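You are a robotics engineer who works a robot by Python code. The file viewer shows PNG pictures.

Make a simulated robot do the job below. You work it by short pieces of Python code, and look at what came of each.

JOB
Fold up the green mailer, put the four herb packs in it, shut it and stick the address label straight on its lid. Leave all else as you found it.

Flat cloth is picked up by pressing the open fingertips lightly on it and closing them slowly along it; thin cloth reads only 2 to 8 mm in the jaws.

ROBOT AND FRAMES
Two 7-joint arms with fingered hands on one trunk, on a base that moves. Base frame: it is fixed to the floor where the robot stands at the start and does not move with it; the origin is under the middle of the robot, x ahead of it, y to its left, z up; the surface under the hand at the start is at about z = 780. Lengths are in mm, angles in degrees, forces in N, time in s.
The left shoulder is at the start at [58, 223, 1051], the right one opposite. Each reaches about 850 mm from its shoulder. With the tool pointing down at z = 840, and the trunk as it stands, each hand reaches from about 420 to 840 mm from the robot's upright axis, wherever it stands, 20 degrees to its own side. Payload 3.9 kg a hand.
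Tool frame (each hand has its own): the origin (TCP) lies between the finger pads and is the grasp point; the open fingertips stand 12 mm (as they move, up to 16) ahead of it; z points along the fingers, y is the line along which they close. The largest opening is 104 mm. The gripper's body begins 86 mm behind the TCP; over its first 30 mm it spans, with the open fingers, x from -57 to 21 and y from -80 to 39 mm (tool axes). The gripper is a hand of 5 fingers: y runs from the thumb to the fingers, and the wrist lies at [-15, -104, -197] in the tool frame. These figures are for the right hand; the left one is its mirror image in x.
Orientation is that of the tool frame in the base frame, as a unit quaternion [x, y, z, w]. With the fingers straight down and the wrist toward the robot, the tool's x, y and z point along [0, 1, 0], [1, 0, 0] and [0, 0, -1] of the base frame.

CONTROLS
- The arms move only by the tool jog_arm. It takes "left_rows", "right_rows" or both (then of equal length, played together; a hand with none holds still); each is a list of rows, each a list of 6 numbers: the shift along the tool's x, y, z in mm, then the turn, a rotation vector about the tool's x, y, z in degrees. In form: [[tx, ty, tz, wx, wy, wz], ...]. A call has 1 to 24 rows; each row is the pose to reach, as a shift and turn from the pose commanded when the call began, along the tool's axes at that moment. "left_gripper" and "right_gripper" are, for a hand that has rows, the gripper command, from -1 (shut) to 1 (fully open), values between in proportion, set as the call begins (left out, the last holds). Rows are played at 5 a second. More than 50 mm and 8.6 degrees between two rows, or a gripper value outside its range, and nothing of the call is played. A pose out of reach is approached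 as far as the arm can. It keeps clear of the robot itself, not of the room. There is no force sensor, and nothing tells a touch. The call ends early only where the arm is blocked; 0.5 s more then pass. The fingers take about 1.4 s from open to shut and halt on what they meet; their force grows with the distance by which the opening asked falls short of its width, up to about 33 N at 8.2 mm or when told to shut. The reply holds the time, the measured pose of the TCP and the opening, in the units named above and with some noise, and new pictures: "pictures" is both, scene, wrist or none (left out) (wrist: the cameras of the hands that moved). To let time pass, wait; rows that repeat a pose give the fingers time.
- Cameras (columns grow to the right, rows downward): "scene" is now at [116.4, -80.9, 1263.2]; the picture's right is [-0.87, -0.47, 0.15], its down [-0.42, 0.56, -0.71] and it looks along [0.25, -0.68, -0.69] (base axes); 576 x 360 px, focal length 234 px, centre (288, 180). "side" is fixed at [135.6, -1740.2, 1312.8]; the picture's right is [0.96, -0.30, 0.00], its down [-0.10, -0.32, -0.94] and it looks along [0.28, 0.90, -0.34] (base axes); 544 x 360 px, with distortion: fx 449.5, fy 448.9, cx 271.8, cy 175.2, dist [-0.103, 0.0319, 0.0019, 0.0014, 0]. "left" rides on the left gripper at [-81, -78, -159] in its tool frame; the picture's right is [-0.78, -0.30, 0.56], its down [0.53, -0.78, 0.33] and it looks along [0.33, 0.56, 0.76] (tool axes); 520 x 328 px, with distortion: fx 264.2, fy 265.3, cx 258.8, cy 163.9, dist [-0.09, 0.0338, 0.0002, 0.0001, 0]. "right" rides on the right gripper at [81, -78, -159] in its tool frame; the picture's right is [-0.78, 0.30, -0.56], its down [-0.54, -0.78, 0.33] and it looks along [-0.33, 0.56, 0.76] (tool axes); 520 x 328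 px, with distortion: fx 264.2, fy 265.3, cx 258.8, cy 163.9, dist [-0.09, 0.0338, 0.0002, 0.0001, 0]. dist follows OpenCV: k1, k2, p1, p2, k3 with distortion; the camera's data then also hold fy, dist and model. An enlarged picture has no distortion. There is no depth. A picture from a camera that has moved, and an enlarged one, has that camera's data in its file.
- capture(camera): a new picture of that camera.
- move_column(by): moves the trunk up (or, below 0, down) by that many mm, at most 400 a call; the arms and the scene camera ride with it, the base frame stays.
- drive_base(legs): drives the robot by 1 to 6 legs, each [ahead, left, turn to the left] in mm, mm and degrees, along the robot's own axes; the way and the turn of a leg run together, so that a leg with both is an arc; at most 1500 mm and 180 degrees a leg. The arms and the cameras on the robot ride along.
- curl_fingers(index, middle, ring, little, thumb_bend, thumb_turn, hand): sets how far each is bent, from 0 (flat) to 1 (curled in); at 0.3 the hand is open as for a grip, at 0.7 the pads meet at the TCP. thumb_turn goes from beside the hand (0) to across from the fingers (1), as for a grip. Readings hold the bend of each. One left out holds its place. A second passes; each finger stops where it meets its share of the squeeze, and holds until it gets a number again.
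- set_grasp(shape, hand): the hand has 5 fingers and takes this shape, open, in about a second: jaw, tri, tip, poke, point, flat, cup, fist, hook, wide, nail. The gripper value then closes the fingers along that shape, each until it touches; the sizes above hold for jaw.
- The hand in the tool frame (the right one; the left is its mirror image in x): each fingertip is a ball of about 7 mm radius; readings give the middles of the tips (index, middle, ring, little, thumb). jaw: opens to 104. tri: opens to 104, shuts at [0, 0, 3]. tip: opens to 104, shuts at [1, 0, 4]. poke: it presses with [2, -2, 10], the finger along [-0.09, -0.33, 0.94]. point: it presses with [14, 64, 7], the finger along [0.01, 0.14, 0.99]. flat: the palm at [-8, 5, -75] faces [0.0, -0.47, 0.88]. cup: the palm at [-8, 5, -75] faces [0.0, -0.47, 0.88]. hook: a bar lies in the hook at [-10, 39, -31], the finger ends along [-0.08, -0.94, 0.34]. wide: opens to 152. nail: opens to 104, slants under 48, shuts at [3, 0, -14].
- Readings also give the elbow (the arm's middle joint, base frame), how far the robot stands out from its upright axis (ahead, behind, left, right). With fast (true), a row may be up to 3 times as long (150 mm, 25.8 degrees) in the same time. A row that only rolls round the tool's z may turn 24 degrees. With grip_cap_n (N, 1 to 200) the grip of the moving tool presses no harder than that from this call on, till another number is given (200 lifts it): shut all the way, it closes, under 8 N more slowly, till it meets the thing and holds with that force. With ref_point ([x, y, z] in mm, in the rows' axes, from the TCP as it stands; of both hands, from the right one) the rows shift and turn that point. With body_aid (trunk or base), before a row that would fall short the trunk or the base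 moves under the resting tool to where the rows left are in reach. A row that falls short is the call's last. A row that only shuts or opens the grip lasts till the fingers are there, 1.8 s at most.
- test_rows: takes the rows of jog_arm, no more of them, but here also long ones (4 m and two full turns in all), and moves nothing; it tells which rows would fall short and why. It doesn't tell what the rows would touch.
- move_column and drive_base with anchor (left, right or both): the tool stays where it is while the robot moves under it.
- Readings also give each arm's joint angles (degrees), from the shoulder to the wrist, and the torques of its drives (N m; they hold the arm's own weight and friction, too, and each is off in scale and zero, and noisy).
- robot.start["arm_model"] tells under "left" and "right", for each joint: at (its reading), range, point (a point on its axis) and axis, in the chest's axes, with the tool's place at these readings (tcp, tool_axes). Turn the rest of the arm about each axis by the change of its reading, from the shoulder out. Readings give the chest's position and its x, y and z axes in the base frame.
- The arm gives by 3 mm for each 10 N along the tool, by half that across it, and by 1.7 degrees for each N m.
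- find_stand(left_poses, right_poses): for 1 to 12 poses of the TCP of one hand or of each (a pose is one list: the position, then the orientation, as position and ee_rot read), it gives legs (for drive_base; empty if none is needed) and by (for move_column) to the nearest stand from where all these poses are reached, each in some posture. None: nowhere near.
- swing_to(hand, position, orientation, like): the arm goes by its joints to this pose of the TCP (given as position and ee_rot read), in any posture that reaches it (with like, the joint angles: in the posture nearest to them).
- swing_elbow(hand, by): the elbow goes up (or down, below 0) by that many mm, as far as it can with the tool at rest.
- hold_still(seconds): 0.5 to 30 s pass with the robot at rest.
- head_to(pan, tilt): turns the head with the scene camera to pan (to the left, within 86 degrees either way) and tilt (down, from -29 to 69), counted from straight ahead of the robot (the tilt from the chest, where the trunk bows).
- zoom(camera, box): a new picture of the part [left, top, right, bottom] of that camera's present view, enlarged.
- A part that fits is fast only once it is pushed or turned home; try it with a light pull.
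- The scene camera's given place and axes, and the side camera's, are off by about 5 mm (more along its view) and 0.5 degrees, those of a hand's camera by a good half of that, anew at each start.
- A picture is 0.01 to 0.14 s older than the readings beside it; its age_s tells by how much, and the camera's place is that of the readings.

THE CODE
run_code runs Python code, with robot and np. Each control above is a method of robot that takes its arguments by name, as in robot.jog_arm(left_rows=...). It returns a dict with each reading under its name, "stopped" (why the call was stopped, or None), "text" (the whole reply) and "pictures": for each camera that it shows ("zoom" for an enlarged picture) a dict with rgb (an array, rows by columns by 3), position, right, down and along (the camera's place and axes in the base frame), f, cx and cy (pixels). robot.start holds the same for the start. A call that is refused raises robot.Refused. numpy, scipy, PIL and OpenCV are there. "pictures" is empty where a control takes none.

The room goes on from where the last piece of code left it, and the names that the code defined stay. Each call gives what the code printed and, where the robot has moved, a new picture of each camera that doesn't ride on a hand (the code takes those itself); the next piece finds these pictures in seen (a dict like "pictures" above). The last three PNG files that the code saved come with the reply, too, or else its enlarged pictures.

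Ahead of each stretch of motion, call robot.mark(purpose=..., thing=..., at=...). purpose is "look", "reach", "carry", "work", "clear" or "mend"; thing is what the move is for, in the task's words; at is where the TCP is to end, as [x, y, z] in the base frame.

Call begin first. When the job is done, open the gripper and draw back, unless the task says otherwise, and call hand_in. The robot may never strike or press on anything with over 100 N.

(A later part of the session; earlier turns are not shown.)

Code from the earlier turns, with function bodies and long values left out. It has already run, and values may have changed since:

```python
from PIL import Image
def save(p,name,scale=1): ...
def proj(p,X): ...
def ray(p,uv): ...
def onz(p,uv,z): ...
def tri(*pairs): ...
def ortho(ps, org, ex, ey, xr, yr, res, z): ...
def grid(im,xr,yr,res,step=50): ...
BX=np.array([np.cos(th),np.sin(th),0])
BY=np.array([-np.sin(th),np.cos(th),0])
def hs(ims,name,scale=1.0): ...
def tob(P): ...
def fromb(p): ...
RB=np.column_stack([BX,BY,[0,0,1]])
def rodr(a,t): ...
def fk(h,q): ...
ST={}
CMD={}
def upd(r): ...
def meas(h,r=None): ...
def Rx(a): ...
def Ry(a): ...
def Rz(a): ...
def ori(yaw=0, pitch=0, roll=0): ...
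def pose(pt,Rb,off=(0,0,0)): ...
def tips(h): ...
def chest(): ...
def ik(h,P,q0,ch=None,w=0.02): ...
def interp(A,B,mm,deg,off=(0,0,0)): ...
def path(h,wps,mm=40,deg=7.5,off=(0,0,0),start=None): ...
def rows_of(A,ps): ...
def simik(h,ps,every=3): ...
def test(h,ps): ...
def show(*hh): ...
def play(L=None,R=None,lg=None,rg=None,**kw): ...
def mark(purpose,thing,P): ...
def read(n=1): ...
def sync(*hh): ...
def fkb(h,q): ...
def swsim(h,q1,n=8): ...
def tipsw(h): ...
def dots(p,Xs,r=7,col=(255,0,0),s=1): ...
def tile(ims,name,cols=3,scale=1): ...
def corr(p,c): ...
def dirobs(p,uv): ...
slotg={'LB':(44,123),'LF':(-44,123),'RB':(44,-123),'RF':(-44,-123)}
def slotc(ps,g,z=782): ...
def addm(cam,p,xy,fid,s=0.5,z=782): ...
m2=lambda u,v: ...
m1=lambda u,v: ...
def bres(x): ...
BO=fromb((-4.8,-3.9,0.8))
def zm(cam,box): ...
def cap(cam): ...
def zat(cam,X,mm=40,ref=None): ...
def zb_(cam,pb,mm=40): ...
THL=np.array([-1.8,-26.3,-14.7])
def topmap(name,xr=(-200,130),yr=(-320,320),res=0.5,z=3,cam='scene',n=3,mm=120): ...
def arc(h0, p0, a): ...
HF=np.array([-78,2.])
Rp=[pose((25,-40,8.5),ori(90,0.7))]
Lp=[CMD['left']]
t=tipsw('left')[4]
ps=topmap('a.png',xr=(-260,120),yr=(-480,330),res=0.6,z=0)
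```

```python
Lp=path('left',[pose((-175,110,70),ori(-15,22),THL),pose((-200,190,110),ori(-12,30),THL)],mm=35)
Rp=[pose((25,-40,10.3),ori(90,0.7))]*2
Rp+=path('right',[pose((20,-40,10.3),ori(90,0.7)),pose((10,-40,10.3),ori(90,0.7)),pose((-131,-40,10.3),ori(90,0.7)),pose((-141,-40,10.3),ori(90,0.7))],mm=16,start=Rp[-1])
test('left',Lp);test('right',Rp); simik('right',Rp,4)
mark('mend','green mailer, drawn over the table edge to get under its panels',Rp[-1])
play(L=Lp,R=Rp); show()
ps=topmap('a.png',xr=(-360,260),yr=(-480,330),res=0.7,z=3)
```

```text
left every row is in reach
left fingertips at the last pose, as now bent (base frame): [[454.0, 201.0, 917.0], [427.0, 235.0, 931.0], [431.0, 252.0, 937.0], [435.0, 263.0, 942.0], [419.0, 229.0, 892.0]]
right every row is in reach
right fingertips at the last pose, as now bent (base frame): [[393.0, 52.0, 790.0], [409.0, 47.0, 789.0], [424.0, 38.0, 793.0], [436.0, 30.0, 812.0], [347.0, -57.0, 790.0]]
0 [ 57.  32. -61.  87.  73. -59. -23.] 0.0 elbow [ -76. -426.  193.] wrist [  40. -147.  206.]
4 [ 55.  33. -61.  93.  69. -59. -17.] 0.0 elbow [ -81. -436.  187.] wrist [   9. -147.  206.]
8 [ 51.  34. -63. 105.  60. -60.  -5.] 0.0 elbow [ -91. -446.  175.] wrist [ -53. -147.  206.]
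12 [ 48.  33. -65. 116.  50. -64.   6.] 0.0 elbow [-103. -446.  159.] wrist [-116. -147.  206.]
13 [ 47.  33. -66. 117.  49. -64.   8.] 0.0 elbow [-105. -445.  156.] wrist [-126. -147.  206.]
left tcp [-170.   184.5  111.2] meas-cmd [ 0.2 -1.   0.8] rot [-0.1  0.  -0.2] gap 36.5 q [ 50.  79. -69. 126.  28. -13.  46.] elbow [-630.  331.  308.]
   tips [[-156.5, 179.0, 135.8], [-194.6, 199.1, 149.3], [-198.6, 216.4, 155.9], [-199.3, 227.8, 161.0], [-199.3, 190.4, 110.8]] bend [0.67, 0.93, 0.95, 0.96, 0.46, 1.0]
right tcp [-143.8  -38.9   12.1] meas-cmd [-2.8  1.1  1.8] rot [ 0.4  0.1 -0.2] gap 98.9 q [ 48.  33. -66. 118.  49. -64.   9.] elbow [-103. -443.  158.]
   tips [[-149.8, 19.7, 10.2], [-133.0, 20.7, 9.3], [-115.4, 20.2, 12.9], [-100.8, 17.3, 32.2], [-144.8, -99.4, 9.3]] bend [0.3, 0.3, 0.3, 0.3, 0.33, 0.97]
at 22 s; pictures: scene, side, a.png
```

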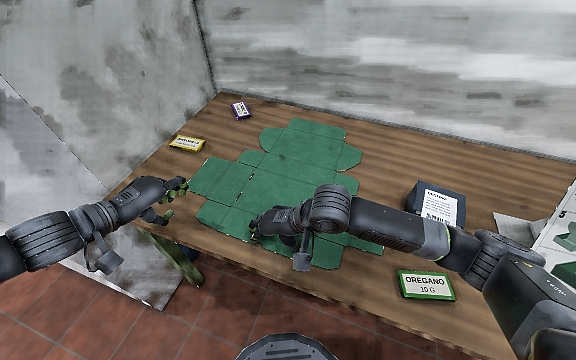

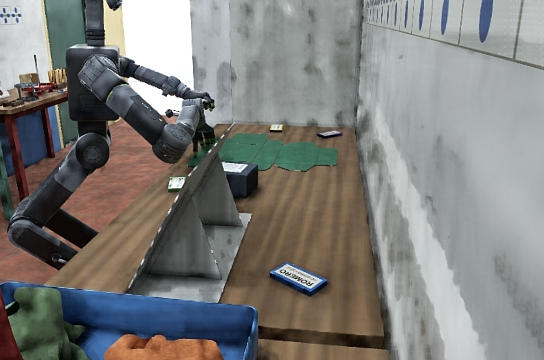

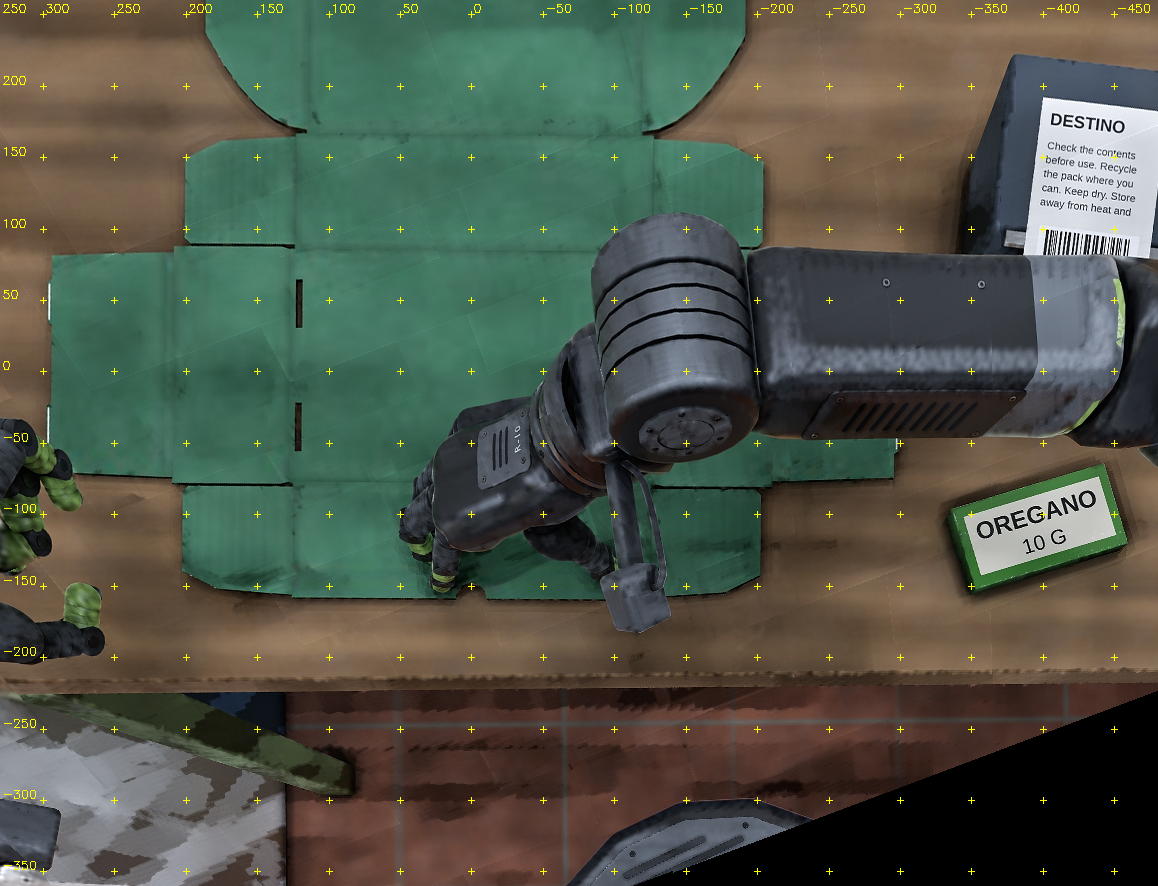

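```python
TR=tipsw('right')
tile([zat('scene',TR[0],25),zat('right',TR[1],30),zat('left',TR[1],35),zat('side',TR[4],30),zat('right',TR[4],25),zat('left',TR[4],35)],'a.png',3,1.1)
for i in range(3):
    read(1); print(np.round(tob(ST['right_position']),1),ST['right_finger_gap'],ST['right_bend'],np.round(ST['right_joint torques'],2),ST['right_fingertips'].tolist())
```

```text
[-143.7  -38.9   12.1] 98.8 [0.3, 0.3, 0.3, 0.3, 0.33, 0.97] [11.92  1.21  5.41  3.8  -0.17  0.5   0.  ] [[6.2, 58.5, 3.1], [-10.9, 58.6, 4.6], [-28.2, 59.2, 0.3], [-42.8, 56.7, -19.1], [0.8, -60.5, 1.6]]
[-143.7  -38.9   12.1] 98.6 [0.3, 0.3, 0.3, 0.3, 0.33, 0.97] [11.37  1.33  5.52  4.02 -0.18  0.55  0.  ] [[6.2, 58.5, 3.1], [-10.9, 58.6, 4.6], [-28.2, 59.2, 0.3], [-42.8, 56.7, -19.1], [0.8, -60.5, 1.6]]
[-143.9  -38.9   12.5] 99.0 [0.3, 0.3, 0.3, 0.3, 0.33, 0.97] [10.86  2.22  5.15  3.96 -0.22  0.6  -0.02] [[6.2, 58.5, 3.1], [-10.9, 58.6, 4.6], [-28.2, 59.2, 0.3], [-42.8, 56.7, -19.1], [0.8, -60.5, 1.6]]
at 24 s; pictures: scene, side, a.png
```

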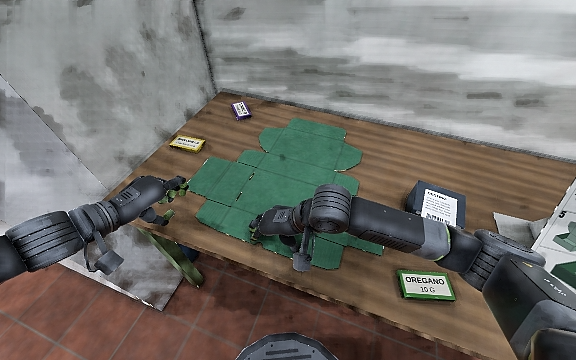

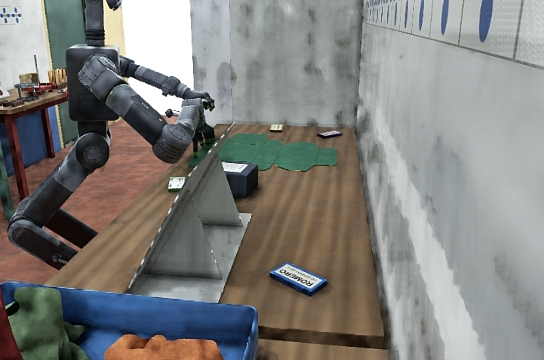

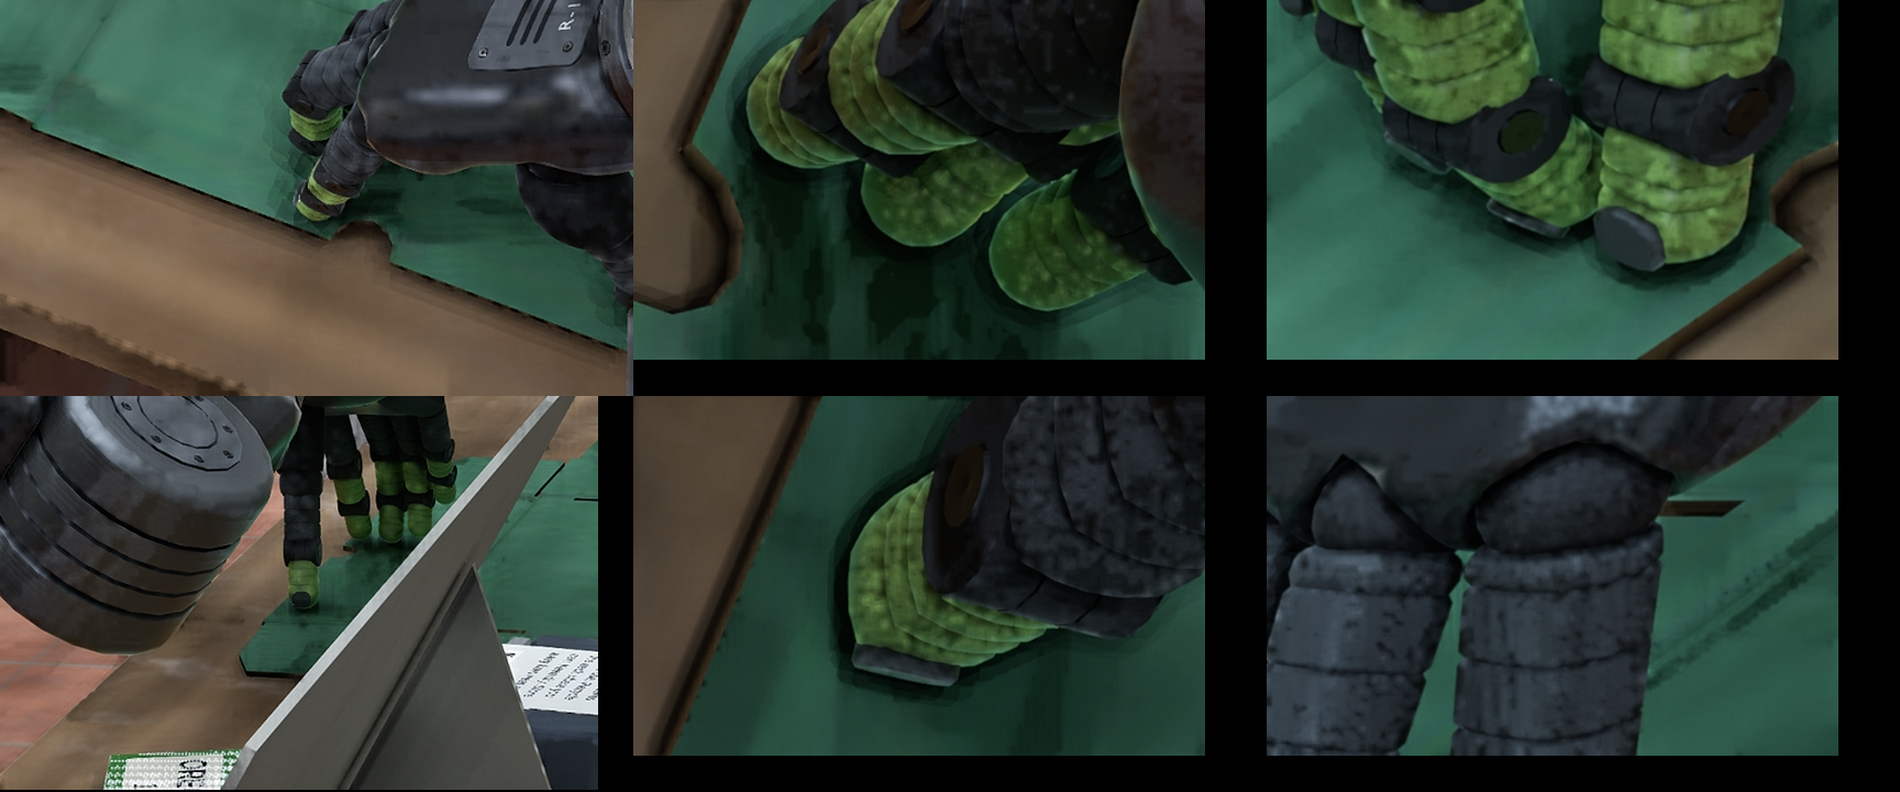

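```python
LOG=[]
def log(tag,h): LOG.append((tag,h,np.array(ST[h+'_joint angles']),np.array(ST[h+'_joint torques']),chest()[1]))
Rp=path('right',[pose((-130,-40,26),ori(90,0.7)),pose((25,-45,28),ori(90,0))],mm=40)
mark('mend','base of the green mailer, to press it with the pads',Rp[-1])
play(R=Rp)
upd(robot.curl_fingers(index=0.17,middle=0.17,ring=0.17,little=0.17,hand='right'))
show('right'); print(ST['right_fingertips'],ST['right_joint torques']); log('free','right')
TR=tipsw('right')
tile([zat('scene',TR[0],40),zat('right',TR[1],40),zat('left',TR[1],45),zat('side',TR[4],30)],'a.png',2,1.3)
```

```text
right tcp [ 22.9 -42.9  28.9] meas-cmd [-2.1  2.1  0.9] rot [ 0.2  0.1 -0.1] gap 117.9 q [ 58.  33. -60.  89.  73. -62. -20.] elbow [ -71. -431.  196.]
   tips [[16.1, 30.4, 33.1], [33.7, 38.2, 30.4], [52.8, 34.7, 36.3], [69.1, 20.7, 51.7], [23.4, -102.8, 28.2]] bend [0.19, 0.17, 0.17, 0.2, 0.24, 0.98]
[[6.9, 73.3, -3.9], [-10.7, 81.1, -1.2], [-29.8, 77.6, -7.1], [-46.1, 63.7, -22.6], [-0.6, -59.9, 0.5]] [16.13, 2.47, 6.87, 3.67, 0.07, 0.81, 0.02]
at 26 s; pictures: scene, side, a.png
```

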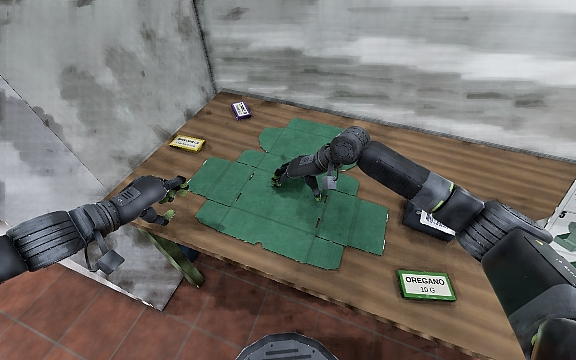

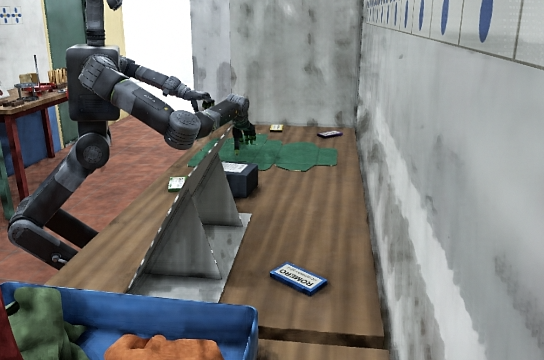

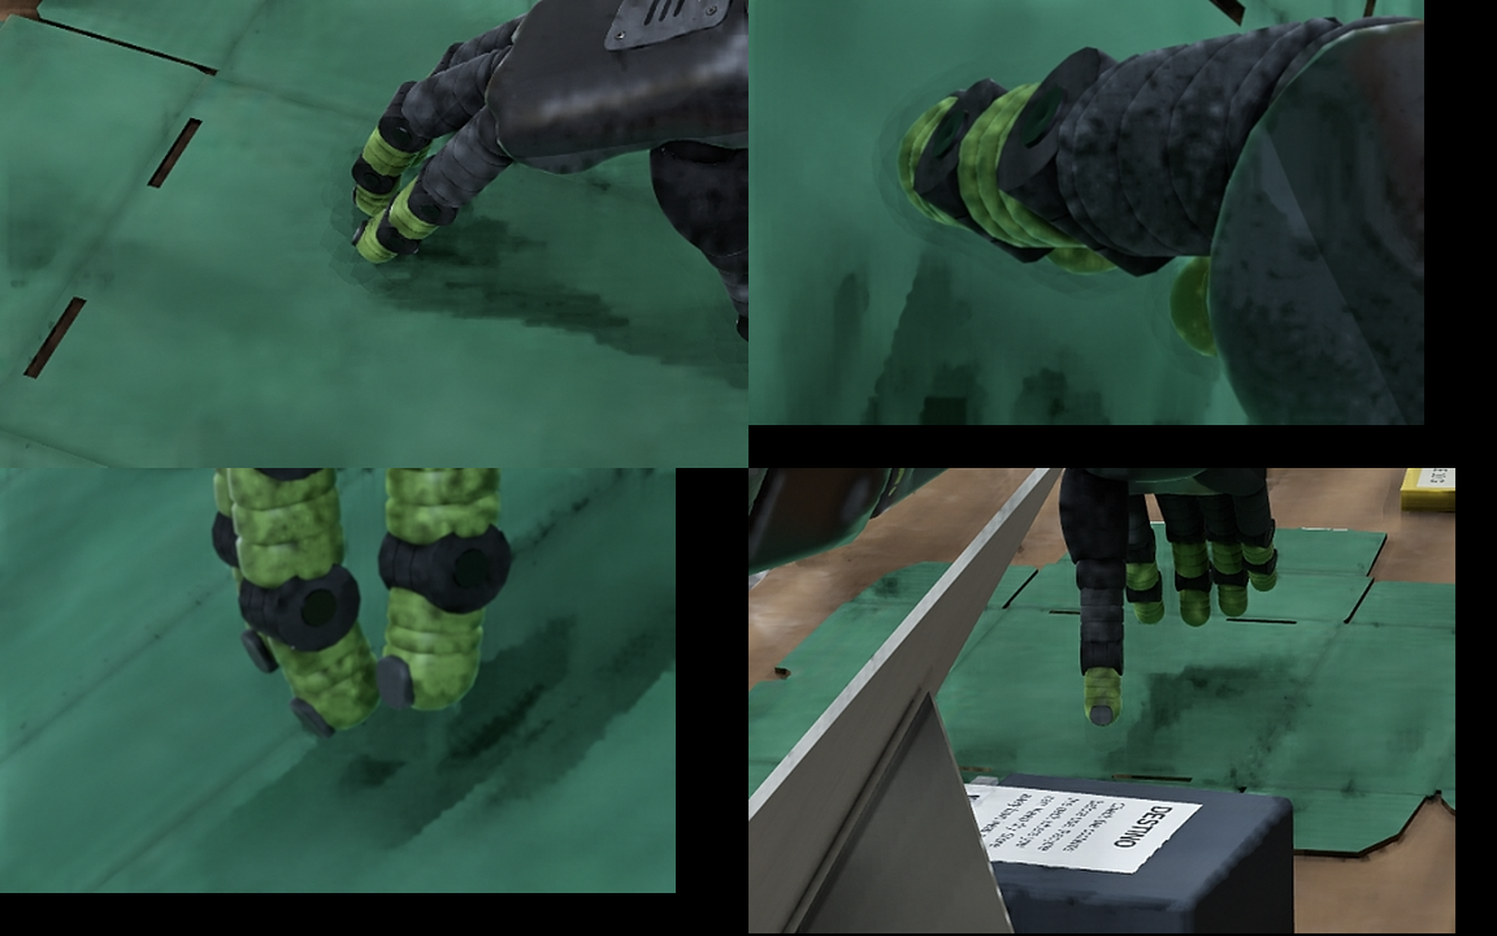

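```python
upd(robot.curl_fingers(index=0.10,middle=0.07,ring=0.08,little=0.1,hand='right'))
sync('right'); F=np.array(ST['right_fingertips']); print(F.tolist(),ST['right_bend']); log('free','right'); print(ST['right_joint torques'])
TR=tipsw('right')
tile([zat('scene',TR[0],40),zat('left',TR[1],45)],'a.png',2,1.3)
k=np.argmax(F[:3,2]); pit=np.degrees(np.arctan2(F[k,2]-F[4,2],F[k,1]-F[4,1])); print(k,pit)
THR=F[4].copy(); OR=ori(90,pit)
Rp=[pose((25,-105,z),OR,THR) for z in(19,12,9,6)]
play(R=Rp); show('right'); print(ST['right_fingertips'],ST['right_joint torques'])
TR=tipsw('right')
tile([zat('scene',TR[0],40),zat('left',TR[1],45)],'b.png',2,1.3)
```

```text
[[10.3, 83.1, -11.0], [-11.1, 96.2, -10.2], [-30.7, 89.0, -15.0], [-50.2, 69.8, -27.5], [-0.6, -59.9, 0.5]] [0.11, 0.07, 0.08, 0.11, 0.31, 0.99]
[16.22, 1.96, 7.06, 3.56, 0.06, 0.83, 0.02]
1 -3.9212515776859553
right tcp [ 25.3 -45.6   5.7] meas-cmd [ 0.9 -0.4  3.3] rot [-0.2 -0.  -0.2] gap 131.4 q [ 59.  31. -62.  85.  71. -63. -20.] elbow [ -72. -418.  198.]
   tips [[16.7, 40.0, 13.1], [36.5, 51.6, 10.3], [56.3, 44.1, 14.3], [75.4, 25.7, 29.7], [25.7, -106.7, 8.9]] bend [0.11, 0.07, 0.08, 0.1, 0.28, 0.99]
[[8.9, 84.8, -13.5], [-10.9, 96.7, -11.6], [-30.7, 89.0, -15.0], [-49.9, 69.6, -29.1], [-0.6, -61.2, 1.2]] [13.94, 2.06, 5.12, 2.45, -0.24, 0.5, -0.09]
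at 28 s; pictures: scene, side, a.png, b.png
```

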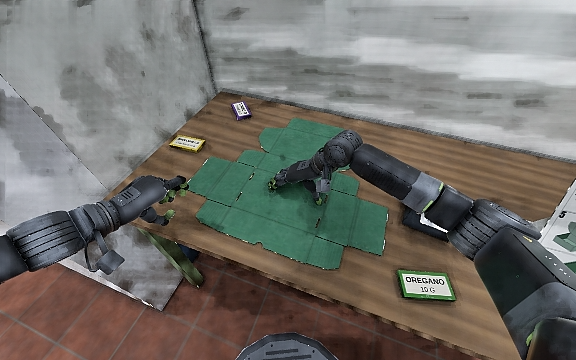

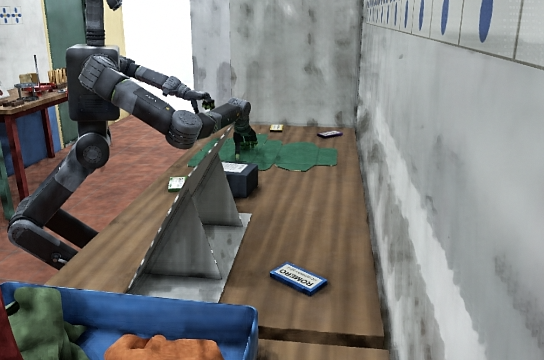

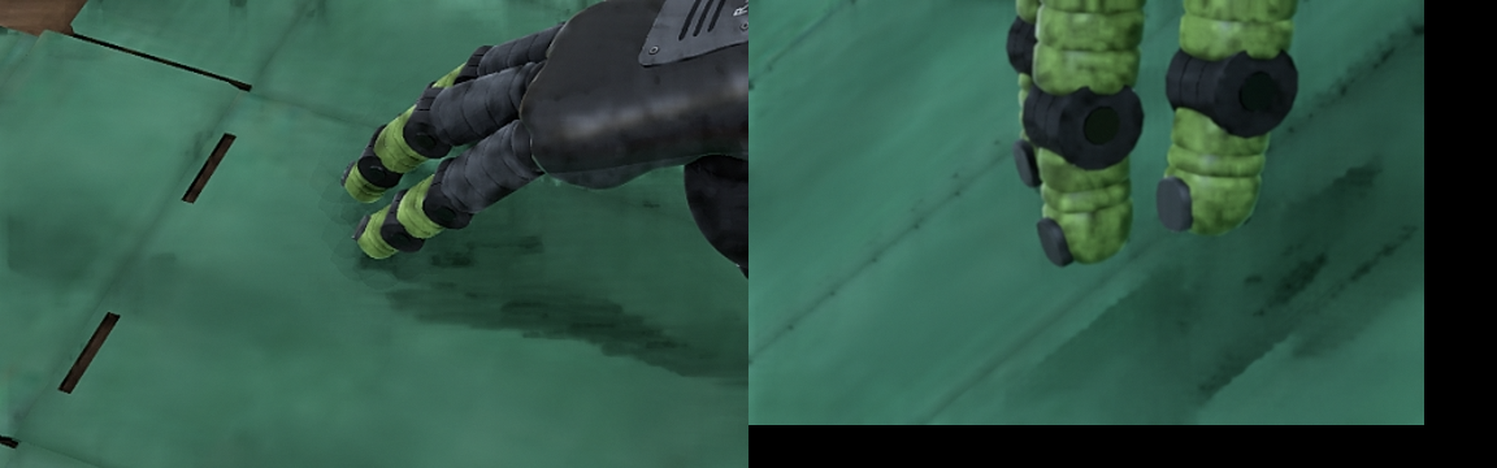

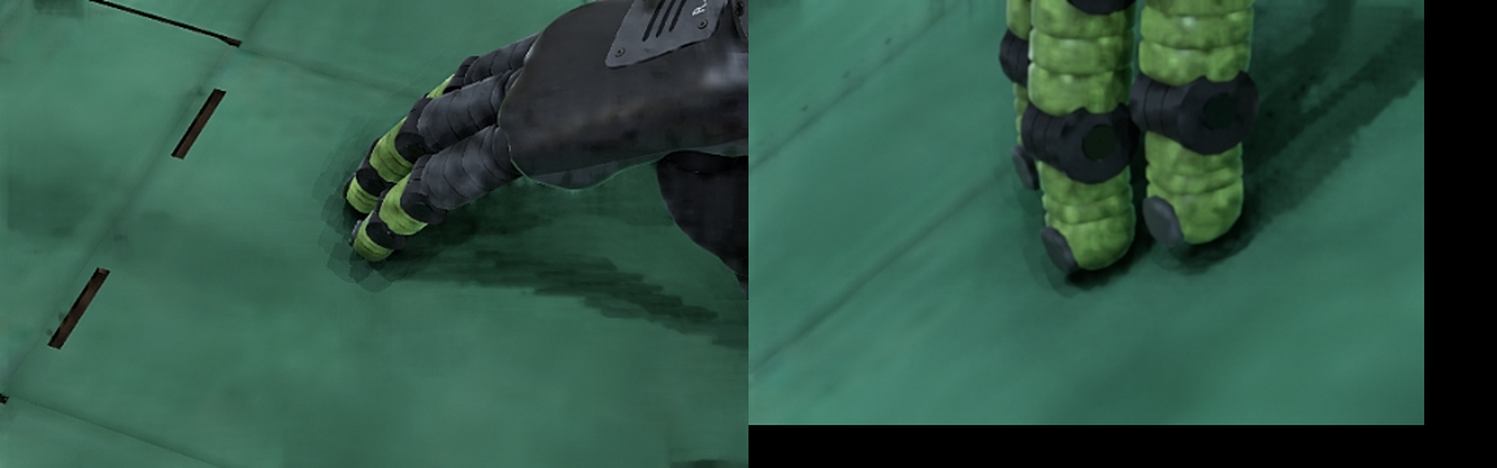

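```python
Rp=[pose((x,-105,6),OR,THR) for x in(21,14,5,-5)]
mark('mend','green mailer, drawn over the table edge',pose((-141,-105,6),OR,THR))
play(R=Rp); show('right'); print(ST['right_fingertips'],ST['right_joint torques'])
ps=topmap('a.png',xr=(-260,160),yr=(-330,330),res=0.7,z=3)
```

```text
right tcp [ -2.7 -45.2   4.9] meas-cmd [2.9 0.  2.5] rot [-0.2 -0.1 -0.2] gap 132.9 q [ 58.  32. -64.  92.  68. -63. -15.] elbow [ -70. -432.  196.]
   tips [[-11.4, 40.4, 12.3], [8.5, 52.1, 9.6], [28.2, 44.6, 13.6], [47.4, 26.2, 29.1], [-0.1, -106.2, 8.4]] bend [0.11, 0.06, 0.08, 0.1, 0.28, 1.0]
[[8.9, 84.8, -13.5], [-10.9, 96.7, -11.6], [-30.7, 89.0, -15.0], [-49.9, 69.6, -29.1], [-2.8, -61.1, 0.9]] [13.17, 1.96, 5.27, 3.58, 0.16, 0.51, 0.14]
at 29 s; pictures: scene, side, a.png
```

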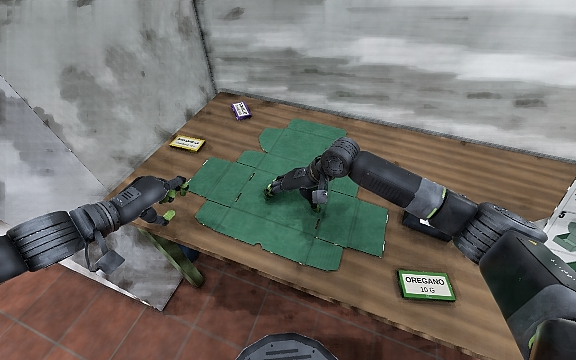

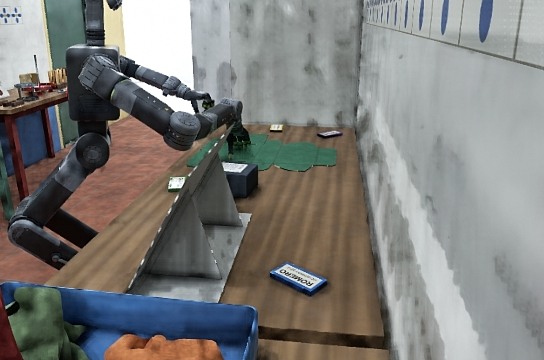

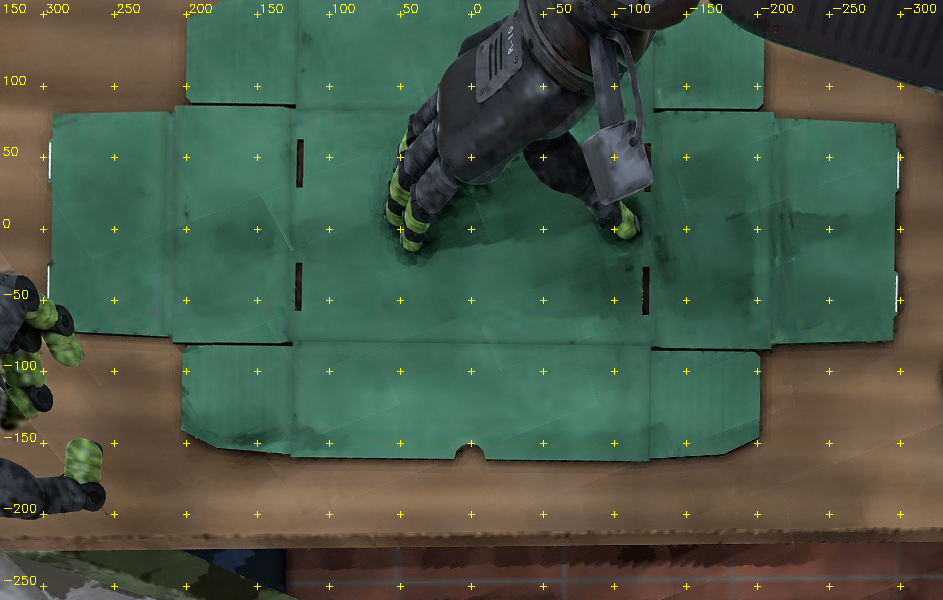

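```python
IXL=np.array([-2.6,24.7,-14.1])
OLh=ori(15,-8); ORh=ori(50,4)
Lp=path('left',[pose((40,230,60),ori(12,0),IXL),pose((97,232,22),OLh,IXL)],mm=40,off=IXL)
Rp=path('right',[pose((0,-108,22),OR,THR),pose((70,-215,40),ori(60,3),THR),pose((95,-250,22),ORh,THR)],mm=30,off=THR)
simik('left',Lp,3);simik('right',Rp,2);test('left',Lp);test('right',Rp)
R2=path('right',[pose((-76,-250,6),ORh,THR)],start=Rp[-1]); simik('right',Rp+R2,3)
```

```text
0 [ 57.  72. -72. 122.  36. -24.  41.] 0.0 elbow [-594.  336.  288.] wrist [-314.  235.  233.]
3 [ 68.  51. -75. 101.  47. -46.  38.] 0.0 elbow [-471.  323.  262.] wrist [-186.  224.  243.]
6 [ 75.  27. -77.  64.  57. -56.  29.] 0.0 elbow [-348.  258.  260.] wrist [-48. 221. 233.]
7 [ 76.  17. -76.  46.  61. -56.  21.] 0.0 elbow [-307.  217.  260.] wrist [ -6. 223. 221.]
0 [ 59.  33. -64.  92.  69. -64. -15.] 0.0 elbow [ -72. -429.  201.] wrist [  14. -139.  222.]
2 [ 56.  41. -60.  96.  67. -60.  -7.] 0.0 elbow [ -80. -474.  207.] wrist [  32. -193.  228.]
4 [ 53.  48. -56.  97.  64. -56.   0.] 0.0 elbow [ -91. -514.  216.] wrist [  48. -245.  233.]
6 [ 50.  53. -53.  96.  61. -52.   7.] 0.0 elbow [-103. -541.  221.] wrist [  62. -287.  226.]
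7 [ 49.  54. -52.  95.  59. -50.  10.] 0.0 elbow [-109. -550.  222.] wrist [  69. -304.  216.]
left every row is in reach
left fingertips at the last pose, as now bent (base frame): [[705.0, 138.0, 805.0], [683.0, 153.0, 841.0], [685.0, 169.0, 851.0], [686.0, 180.0, 857.0], [656.0, 148.0, 812.0]]
right every row is in reach
right fingertips at the last pose, as now bent (base frame): [[622.0, -228.0, 826.0], [642.0, -242.0, 825.0], [643.0, -264.0, 828.0], [632.0, -289.0, 841.0], [496.0, -300.0, 802.0]]
0 [ 59.  33. -64.  92.  69. -64. -15.] 0.0 elbow [ -72. -429.  201.] wrist [  14. -139.  222.]
3 [ 55.  44. -58.  97.  66. -58.  -4.] 0.0 elbow [ -85. -495.  211.] wrist [  40. -219.  230.]
6 [ 50.  53. -53.  96.  61. -52.   7.] 0.0 elbow [-103. -541.  221.] wrist [  62. -287.  226.]
9 [ 41.  59. -52. 110.  49. -51.  23.] 0.0 elbow [-130. -577.  221.] wrist [   0. -304.  210.]
12 [ 30.  62. -52. 129.  32. -56.  40.] 0.0 elbow [-158. -602.  213.] wrist [-102. -304.  200.]
at 29 s; pictures: scene, side
```

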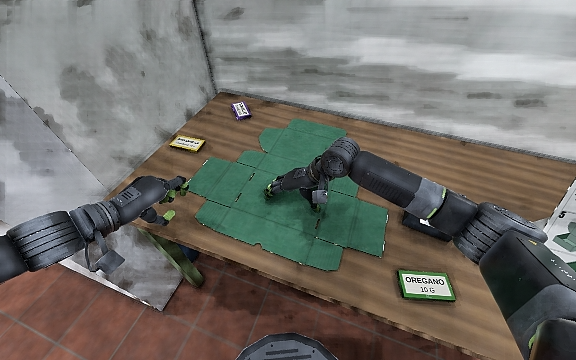

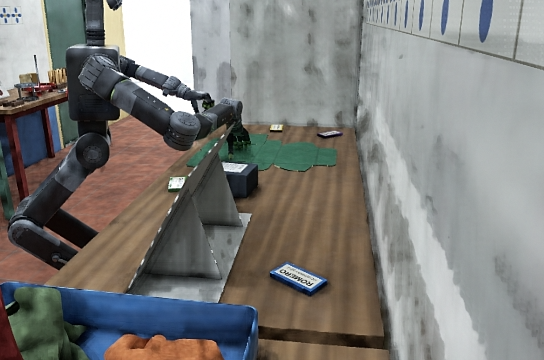

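```python
mark('mend','far edges of the mailer side panels, to draw it',Rp[-1])
play(L=Lp,R=Rp); show(); log('free','left');log('free','right'); print(ST['left_fingertips'],ST['right_fingertips'])
tile([zat('scene',tipsw('left')[0],50),zat('scene',tipsw('right')[4],50),zat('left',tipsw('left')[0],50),zat('right',tipsw('right')[4],50)],'a.png',2,1.3)
```

```text
left tcp [ 70.9 225.2  14. ] meas-cmd [ 0.1 -2.5  2.5] rot [ 0.1 -0.1 -0.1] gap 36.5 q [ 76.  18. -78.  47.  63. -56.  22.] elbow [-307.  221.  266.]
   tips [[97.0, 229.4, 24.6], [70.5, 234.3, 60.8], [64.6, 249.3, 70.6], [62.4, 260.1, 76.6], [47.9, 218.6, 32.0]] bend [0.67, 0.93, 0.95, 0.96, 0.46, 1.0]
right tcp [ 135.5 -205.8   26.5] meas-cmd [ 2.5 -2.  -0.2] rot [-0.2  0.   0. ] gap 130.6 q [ 49.  54. -52.  95.  59. -50.  10.] elbow [-108. -552.  223.]
   tips [[182.4, -136.0, 45.7], [204.4, -138.6, 44.2], [215.3, -158.3, 47.5], [217.0, -186.1, 60.3], [96.8, -251.5, 21.3]] bend [0.11, 0.07, 0.08, 0.1, 0.31, 0.99]
[[-2.6, 24.7, -14.1], [9.0, -4.4, -46.6], [25.0, -7.6, -56.1], [36.0, -7.7, -62.1], [-0.4, -26.1, -14.6]] [[8.9, 84.8, -13.5], [-9.7, 96.8, -11.2], [-30.7, 89.0, -15.0], [-49.9, 69.6, -29.1], [0.3, -60.0, 1.1]]
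at 32 s; pictures: scene, side, a.png
```

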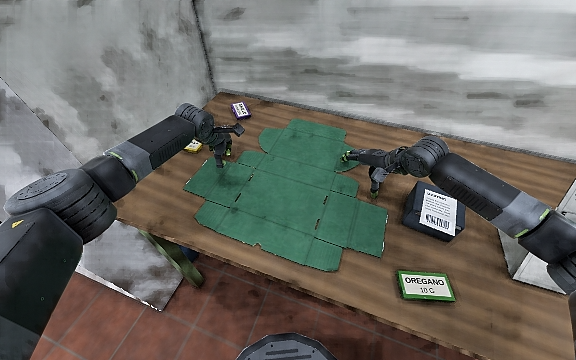

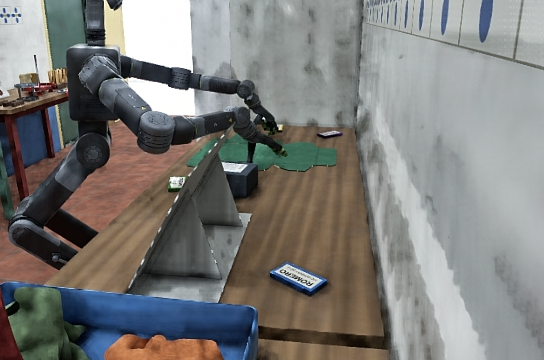

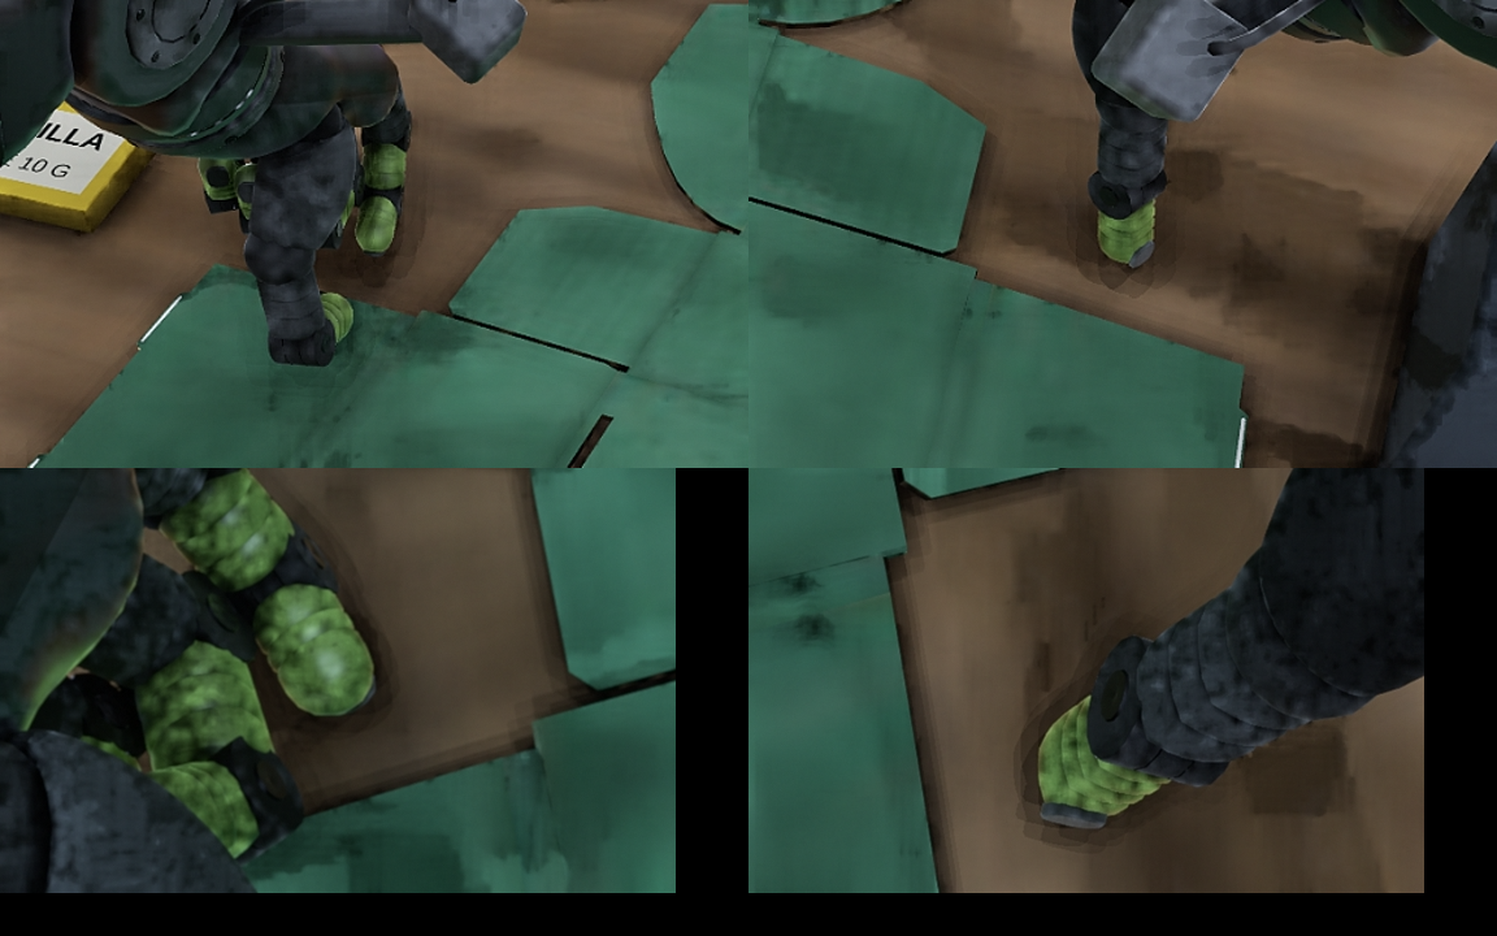

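```python
sync('left','right'); THR=np.array(ST['right_fingertips'][4])
xsL=[96,94,90,86,78]+list(np.linspace(78,-70,10)[1:])+[-77.5]
xsR=[94,90,85,81,74]+list(np.linspace(74,-69,10)[1:])+[-76]
zL=[12,7,6.7,6.7,6.7]+list(np.linspace(6.7,7.4,10)); zR=[11,5.5]+[5.2]*13
Lp=[pose((x,231,z),OLh,IXL) for x,z in zip(xsL,zL)]; Rp=[pose((x,-250,z),ORh,THR) for x,z in zip(xsR,zR)]
mark('mend','green mailer, drawn over the table edge',Rp[-1])
play(L=Lp[:7],R=Rp[:7]); show()
ps=topmap('a.png',xr=(-260,160),yr=(-330,330),res=0.7,z=3)
```

```text
left tcp [ 18.3 226.9  -3.4] meas-cmd [-0.7  0.2  0.3] rot [ 0.2 -0.2 -0.1] gap 35.6 q [ 73.  29. -81.  66.  58. -56.  32.] elbow [-356.  263.  256.]
   tips [[44.2, 233.1, 5.7], [17.8, 236.0, 43.4], [11.9, 250.9, 53.3], [9.8, 261.7, 59.3], [-4.7, 220.3, 14.6]] bend [0.67, 0.93, 0.95, 0.96, 0.46, 1.0]
right tcp [  79.9 -204.6   11.5] meas-cmd [-1.  -0.2  1. ] rot [0.1 0.2 0.2] gap 130.6 q [ 42.  57. -52. 106.  50. -50.  21.] elbow [-125. -570.  215.]
   tips [[126.7, -134.7, 30.8], [148.7, -137.3, 29.3], [159.7, -156.9, 32.5], [161.5, -184.9, 45.1], [43.2, -250.4, 6.7]] bend [0.11, 0.07, 0.08, 0.1, 0.31, 1.0]
at 34 s; pictures: scene, side, a.png
```

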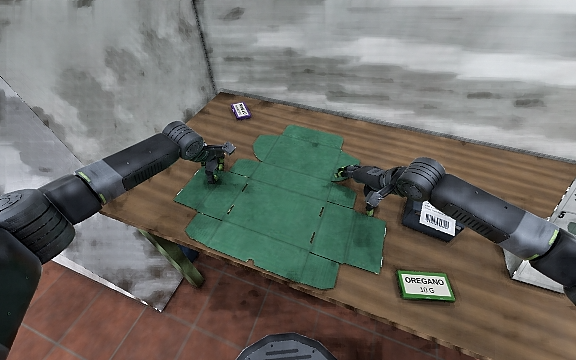

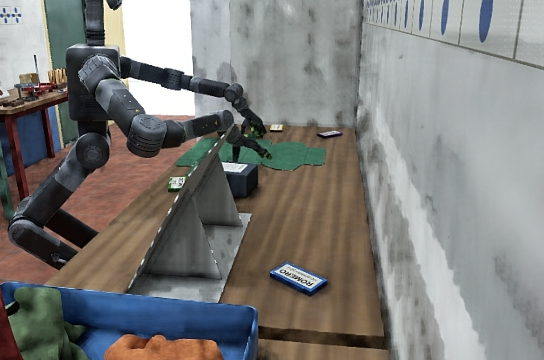

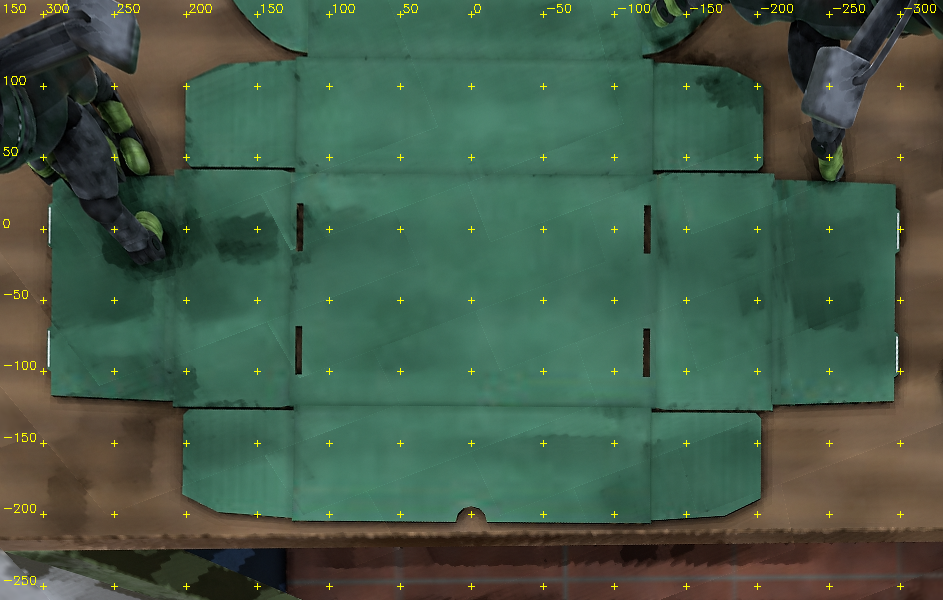

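```python
Lp=[pose((x,231,z),OLh,IXL) for x,z in zip(np.linspace(45,-76.5,8)[1:],np.linspace(6.9,7.5,7))]
Rp=[pose((x,-250,5.3),ORh,THR) for x in np.linspace(42,-72.5,8)[1:]]
Lp+=[Lp[-1],pose((-72,231,14),OLh,IXL),pose((-70,231,45),ori(12,-2),IXL)]
Rp+=[Rp[-1],pose((-68,-250,12),ORh,THR),pose((-66,-245,45),ori(54,3),THR)]
play(L=Lp,R=Rp); show(); log('free','left');log('free','right')
ps=topmap('a.png',xr=(-360,260),yr=(-480,330),res=0.7,z=3)
```

```text
left tcp [-95.6 229.2  29.6] meas-cmd [-0.5  0.9 -2.2] rot [-0.  0. -0.] gap 36.4 q [ 70.  52. -80. 102.  50. -56.  44.] elbow [-477.  326.  272.]
   tips [[-69.6, 232.9, 42.7], [-100.2, 237.5, 76.3], [-106.3, 252.5, 85.9], [-108.4, 263.3, 91.9], [-120.5, 223.5, 45.1]] bend [0.66, 0.93, 0.95, 0.96, 0.46, 1.0]
right tcp [ -30.9 -195.9   48.8] meas-cmd [-0.3  0.8 -0.4] rot [0.3 0.  0.1] gap 130.7 q [ 38.  62. -51. 130.  43. -60.  34.] elbow [-138. -596.  229.]
   tips [[11.2, -122.8, 67.1], [33.3, -123.9, 65.4], [45.7, -142.7, 68.7], [49.4, -170.3, 81.6], [-65.5, -244.1, 45.0]] bend [0.11, 0.07, 0.08, 0.1, 0.31, 0.99]
at 37 s; pictures: scene, side, a.png
```

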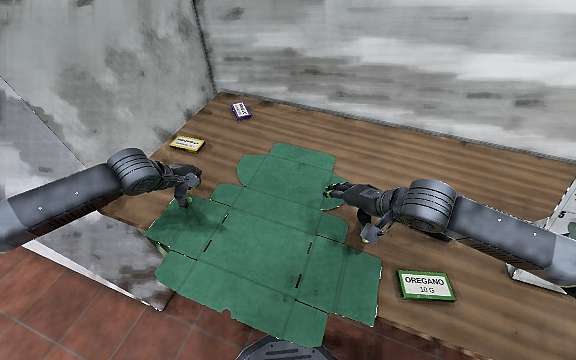

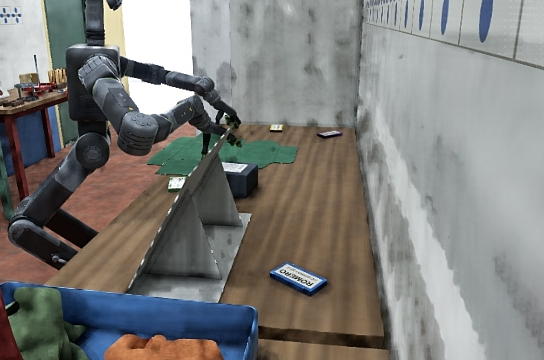

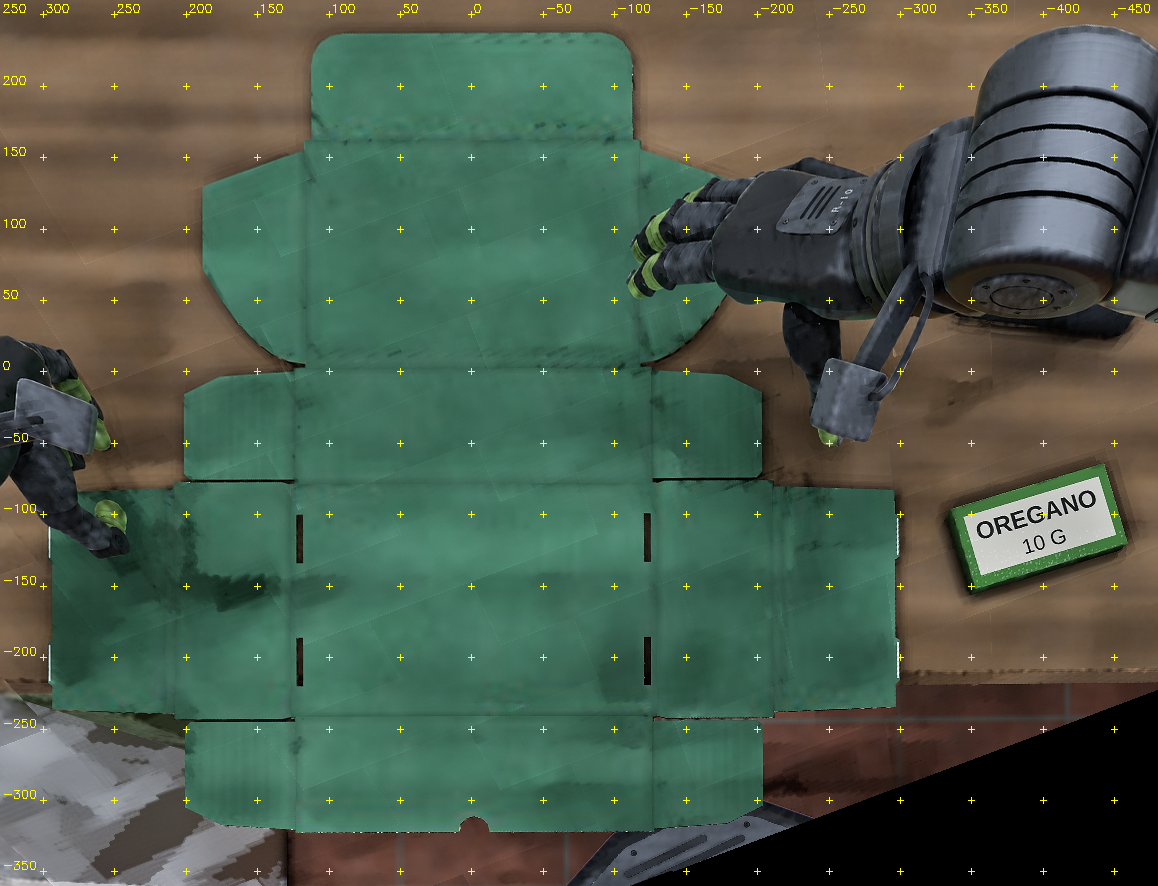

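```python
TO=(BO.copy(),BX.copy(),BY.copy())
def setframe(x,y,a):
    global BO,BX,BY,RB
    BO=fromb((x,y,0)); RB=Rz(a)@RB; BX=RB[:,0].copy(); BY=RB[:,1].copy()
setframe(-159.7,-1.2,0.2)
def robpose():
    x,y,hd=ST['robot x, y, heading']; return (*tob([x,y,0])[:2],hd-np.degrees(np.arctan2(BX[1],BX[0])))
def leg_to(X,Y,hd):
    x,y,h=robpose(); dh=hd-h; d=Rz(-(h+dh/2))[:2,:2]@np.array([X-x,Y-y]); 
    if abs(dh)>0.01: d=d*np.radians(dh/2)/np.sin(np.radians(dh/2))
    return [float(d[0]),float(d[1]),float(dh)]
print(robpose()); lg=leg_to(-475,-80,12); print(lg)
mark('reach','front wall of the green mailer',fromb((-150,90,0)))
r=upd(robot.drive_base(legs=[lg])); print(r['stopped'],robpose()); sync('left','right'); show()
ps=topmap('a.png',xr=(-200,420),yr=(-480,330),res=0.7,z=3)
for k,g in slotg.items(): print(k,slotc(ps,g,BO[2]+2))
```

```text
(np.float64(-317.47660048993856), np.float64(-196.66632000358828), np.float64(25.500000000000004))
[-111.92120883000331, 161.48237085395346, -13.500000000000004]
None (np.float64(-476.410086013827), np.float64(-75.97155135462017), np.float64(11.600000000000001))
left tcp [ -2.6 247.3  28.9] meas-cmd [0. 0. 0.] rot [0. 0. 0.] gap 35.9 q [ 70.  52. -80. 102.  50. -56.  44.] elbow [-351.  430.  272.]
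   tips [[23.9, 244.6, 40.8], [-5.1, 256.3, 75.6], [-7.4, 272.4, 85.3], [-7.0, 283.4, 91.3], [-28.2, 247.8, 44.4]] bend [0.66, 0.93, 0.95, 0.96, 0.46, 1.0]
right tcp [ -43.2 -179.3   50.1] meas-cmd [0. 0. 0.] rot [0. 0. 0.] gap 130.7 q [ 38.  62. -51. 129.  43. -60.  34.] elbow [-243. -542.  225.]
   tips [[15.3, -118.3, 67.7], [36.5, -124.7, 66.0], [44.0, -145.9, 69.4], [41.1, -173.6, 82.4], [-88.4, -217.8, 46.7]] bend [0.11, 0.07, 0.08, 0.1, 0.31, 0.99]
LB (array([ 43.52741101, 121.68439306]), array([ 4.4, 33.4]))
LF (array([-42.45600745, 121.9186588 ]), array([ 4.4, 33.2]))
RB (array([  42.34656299, -122.04062208]), array([ 4.4, 32. ]))
RF (array([ -42.34358395, -122.03674392]), array([ 4.6, 33.4]))
at 39 s; pictures: scene, side, a.png
```

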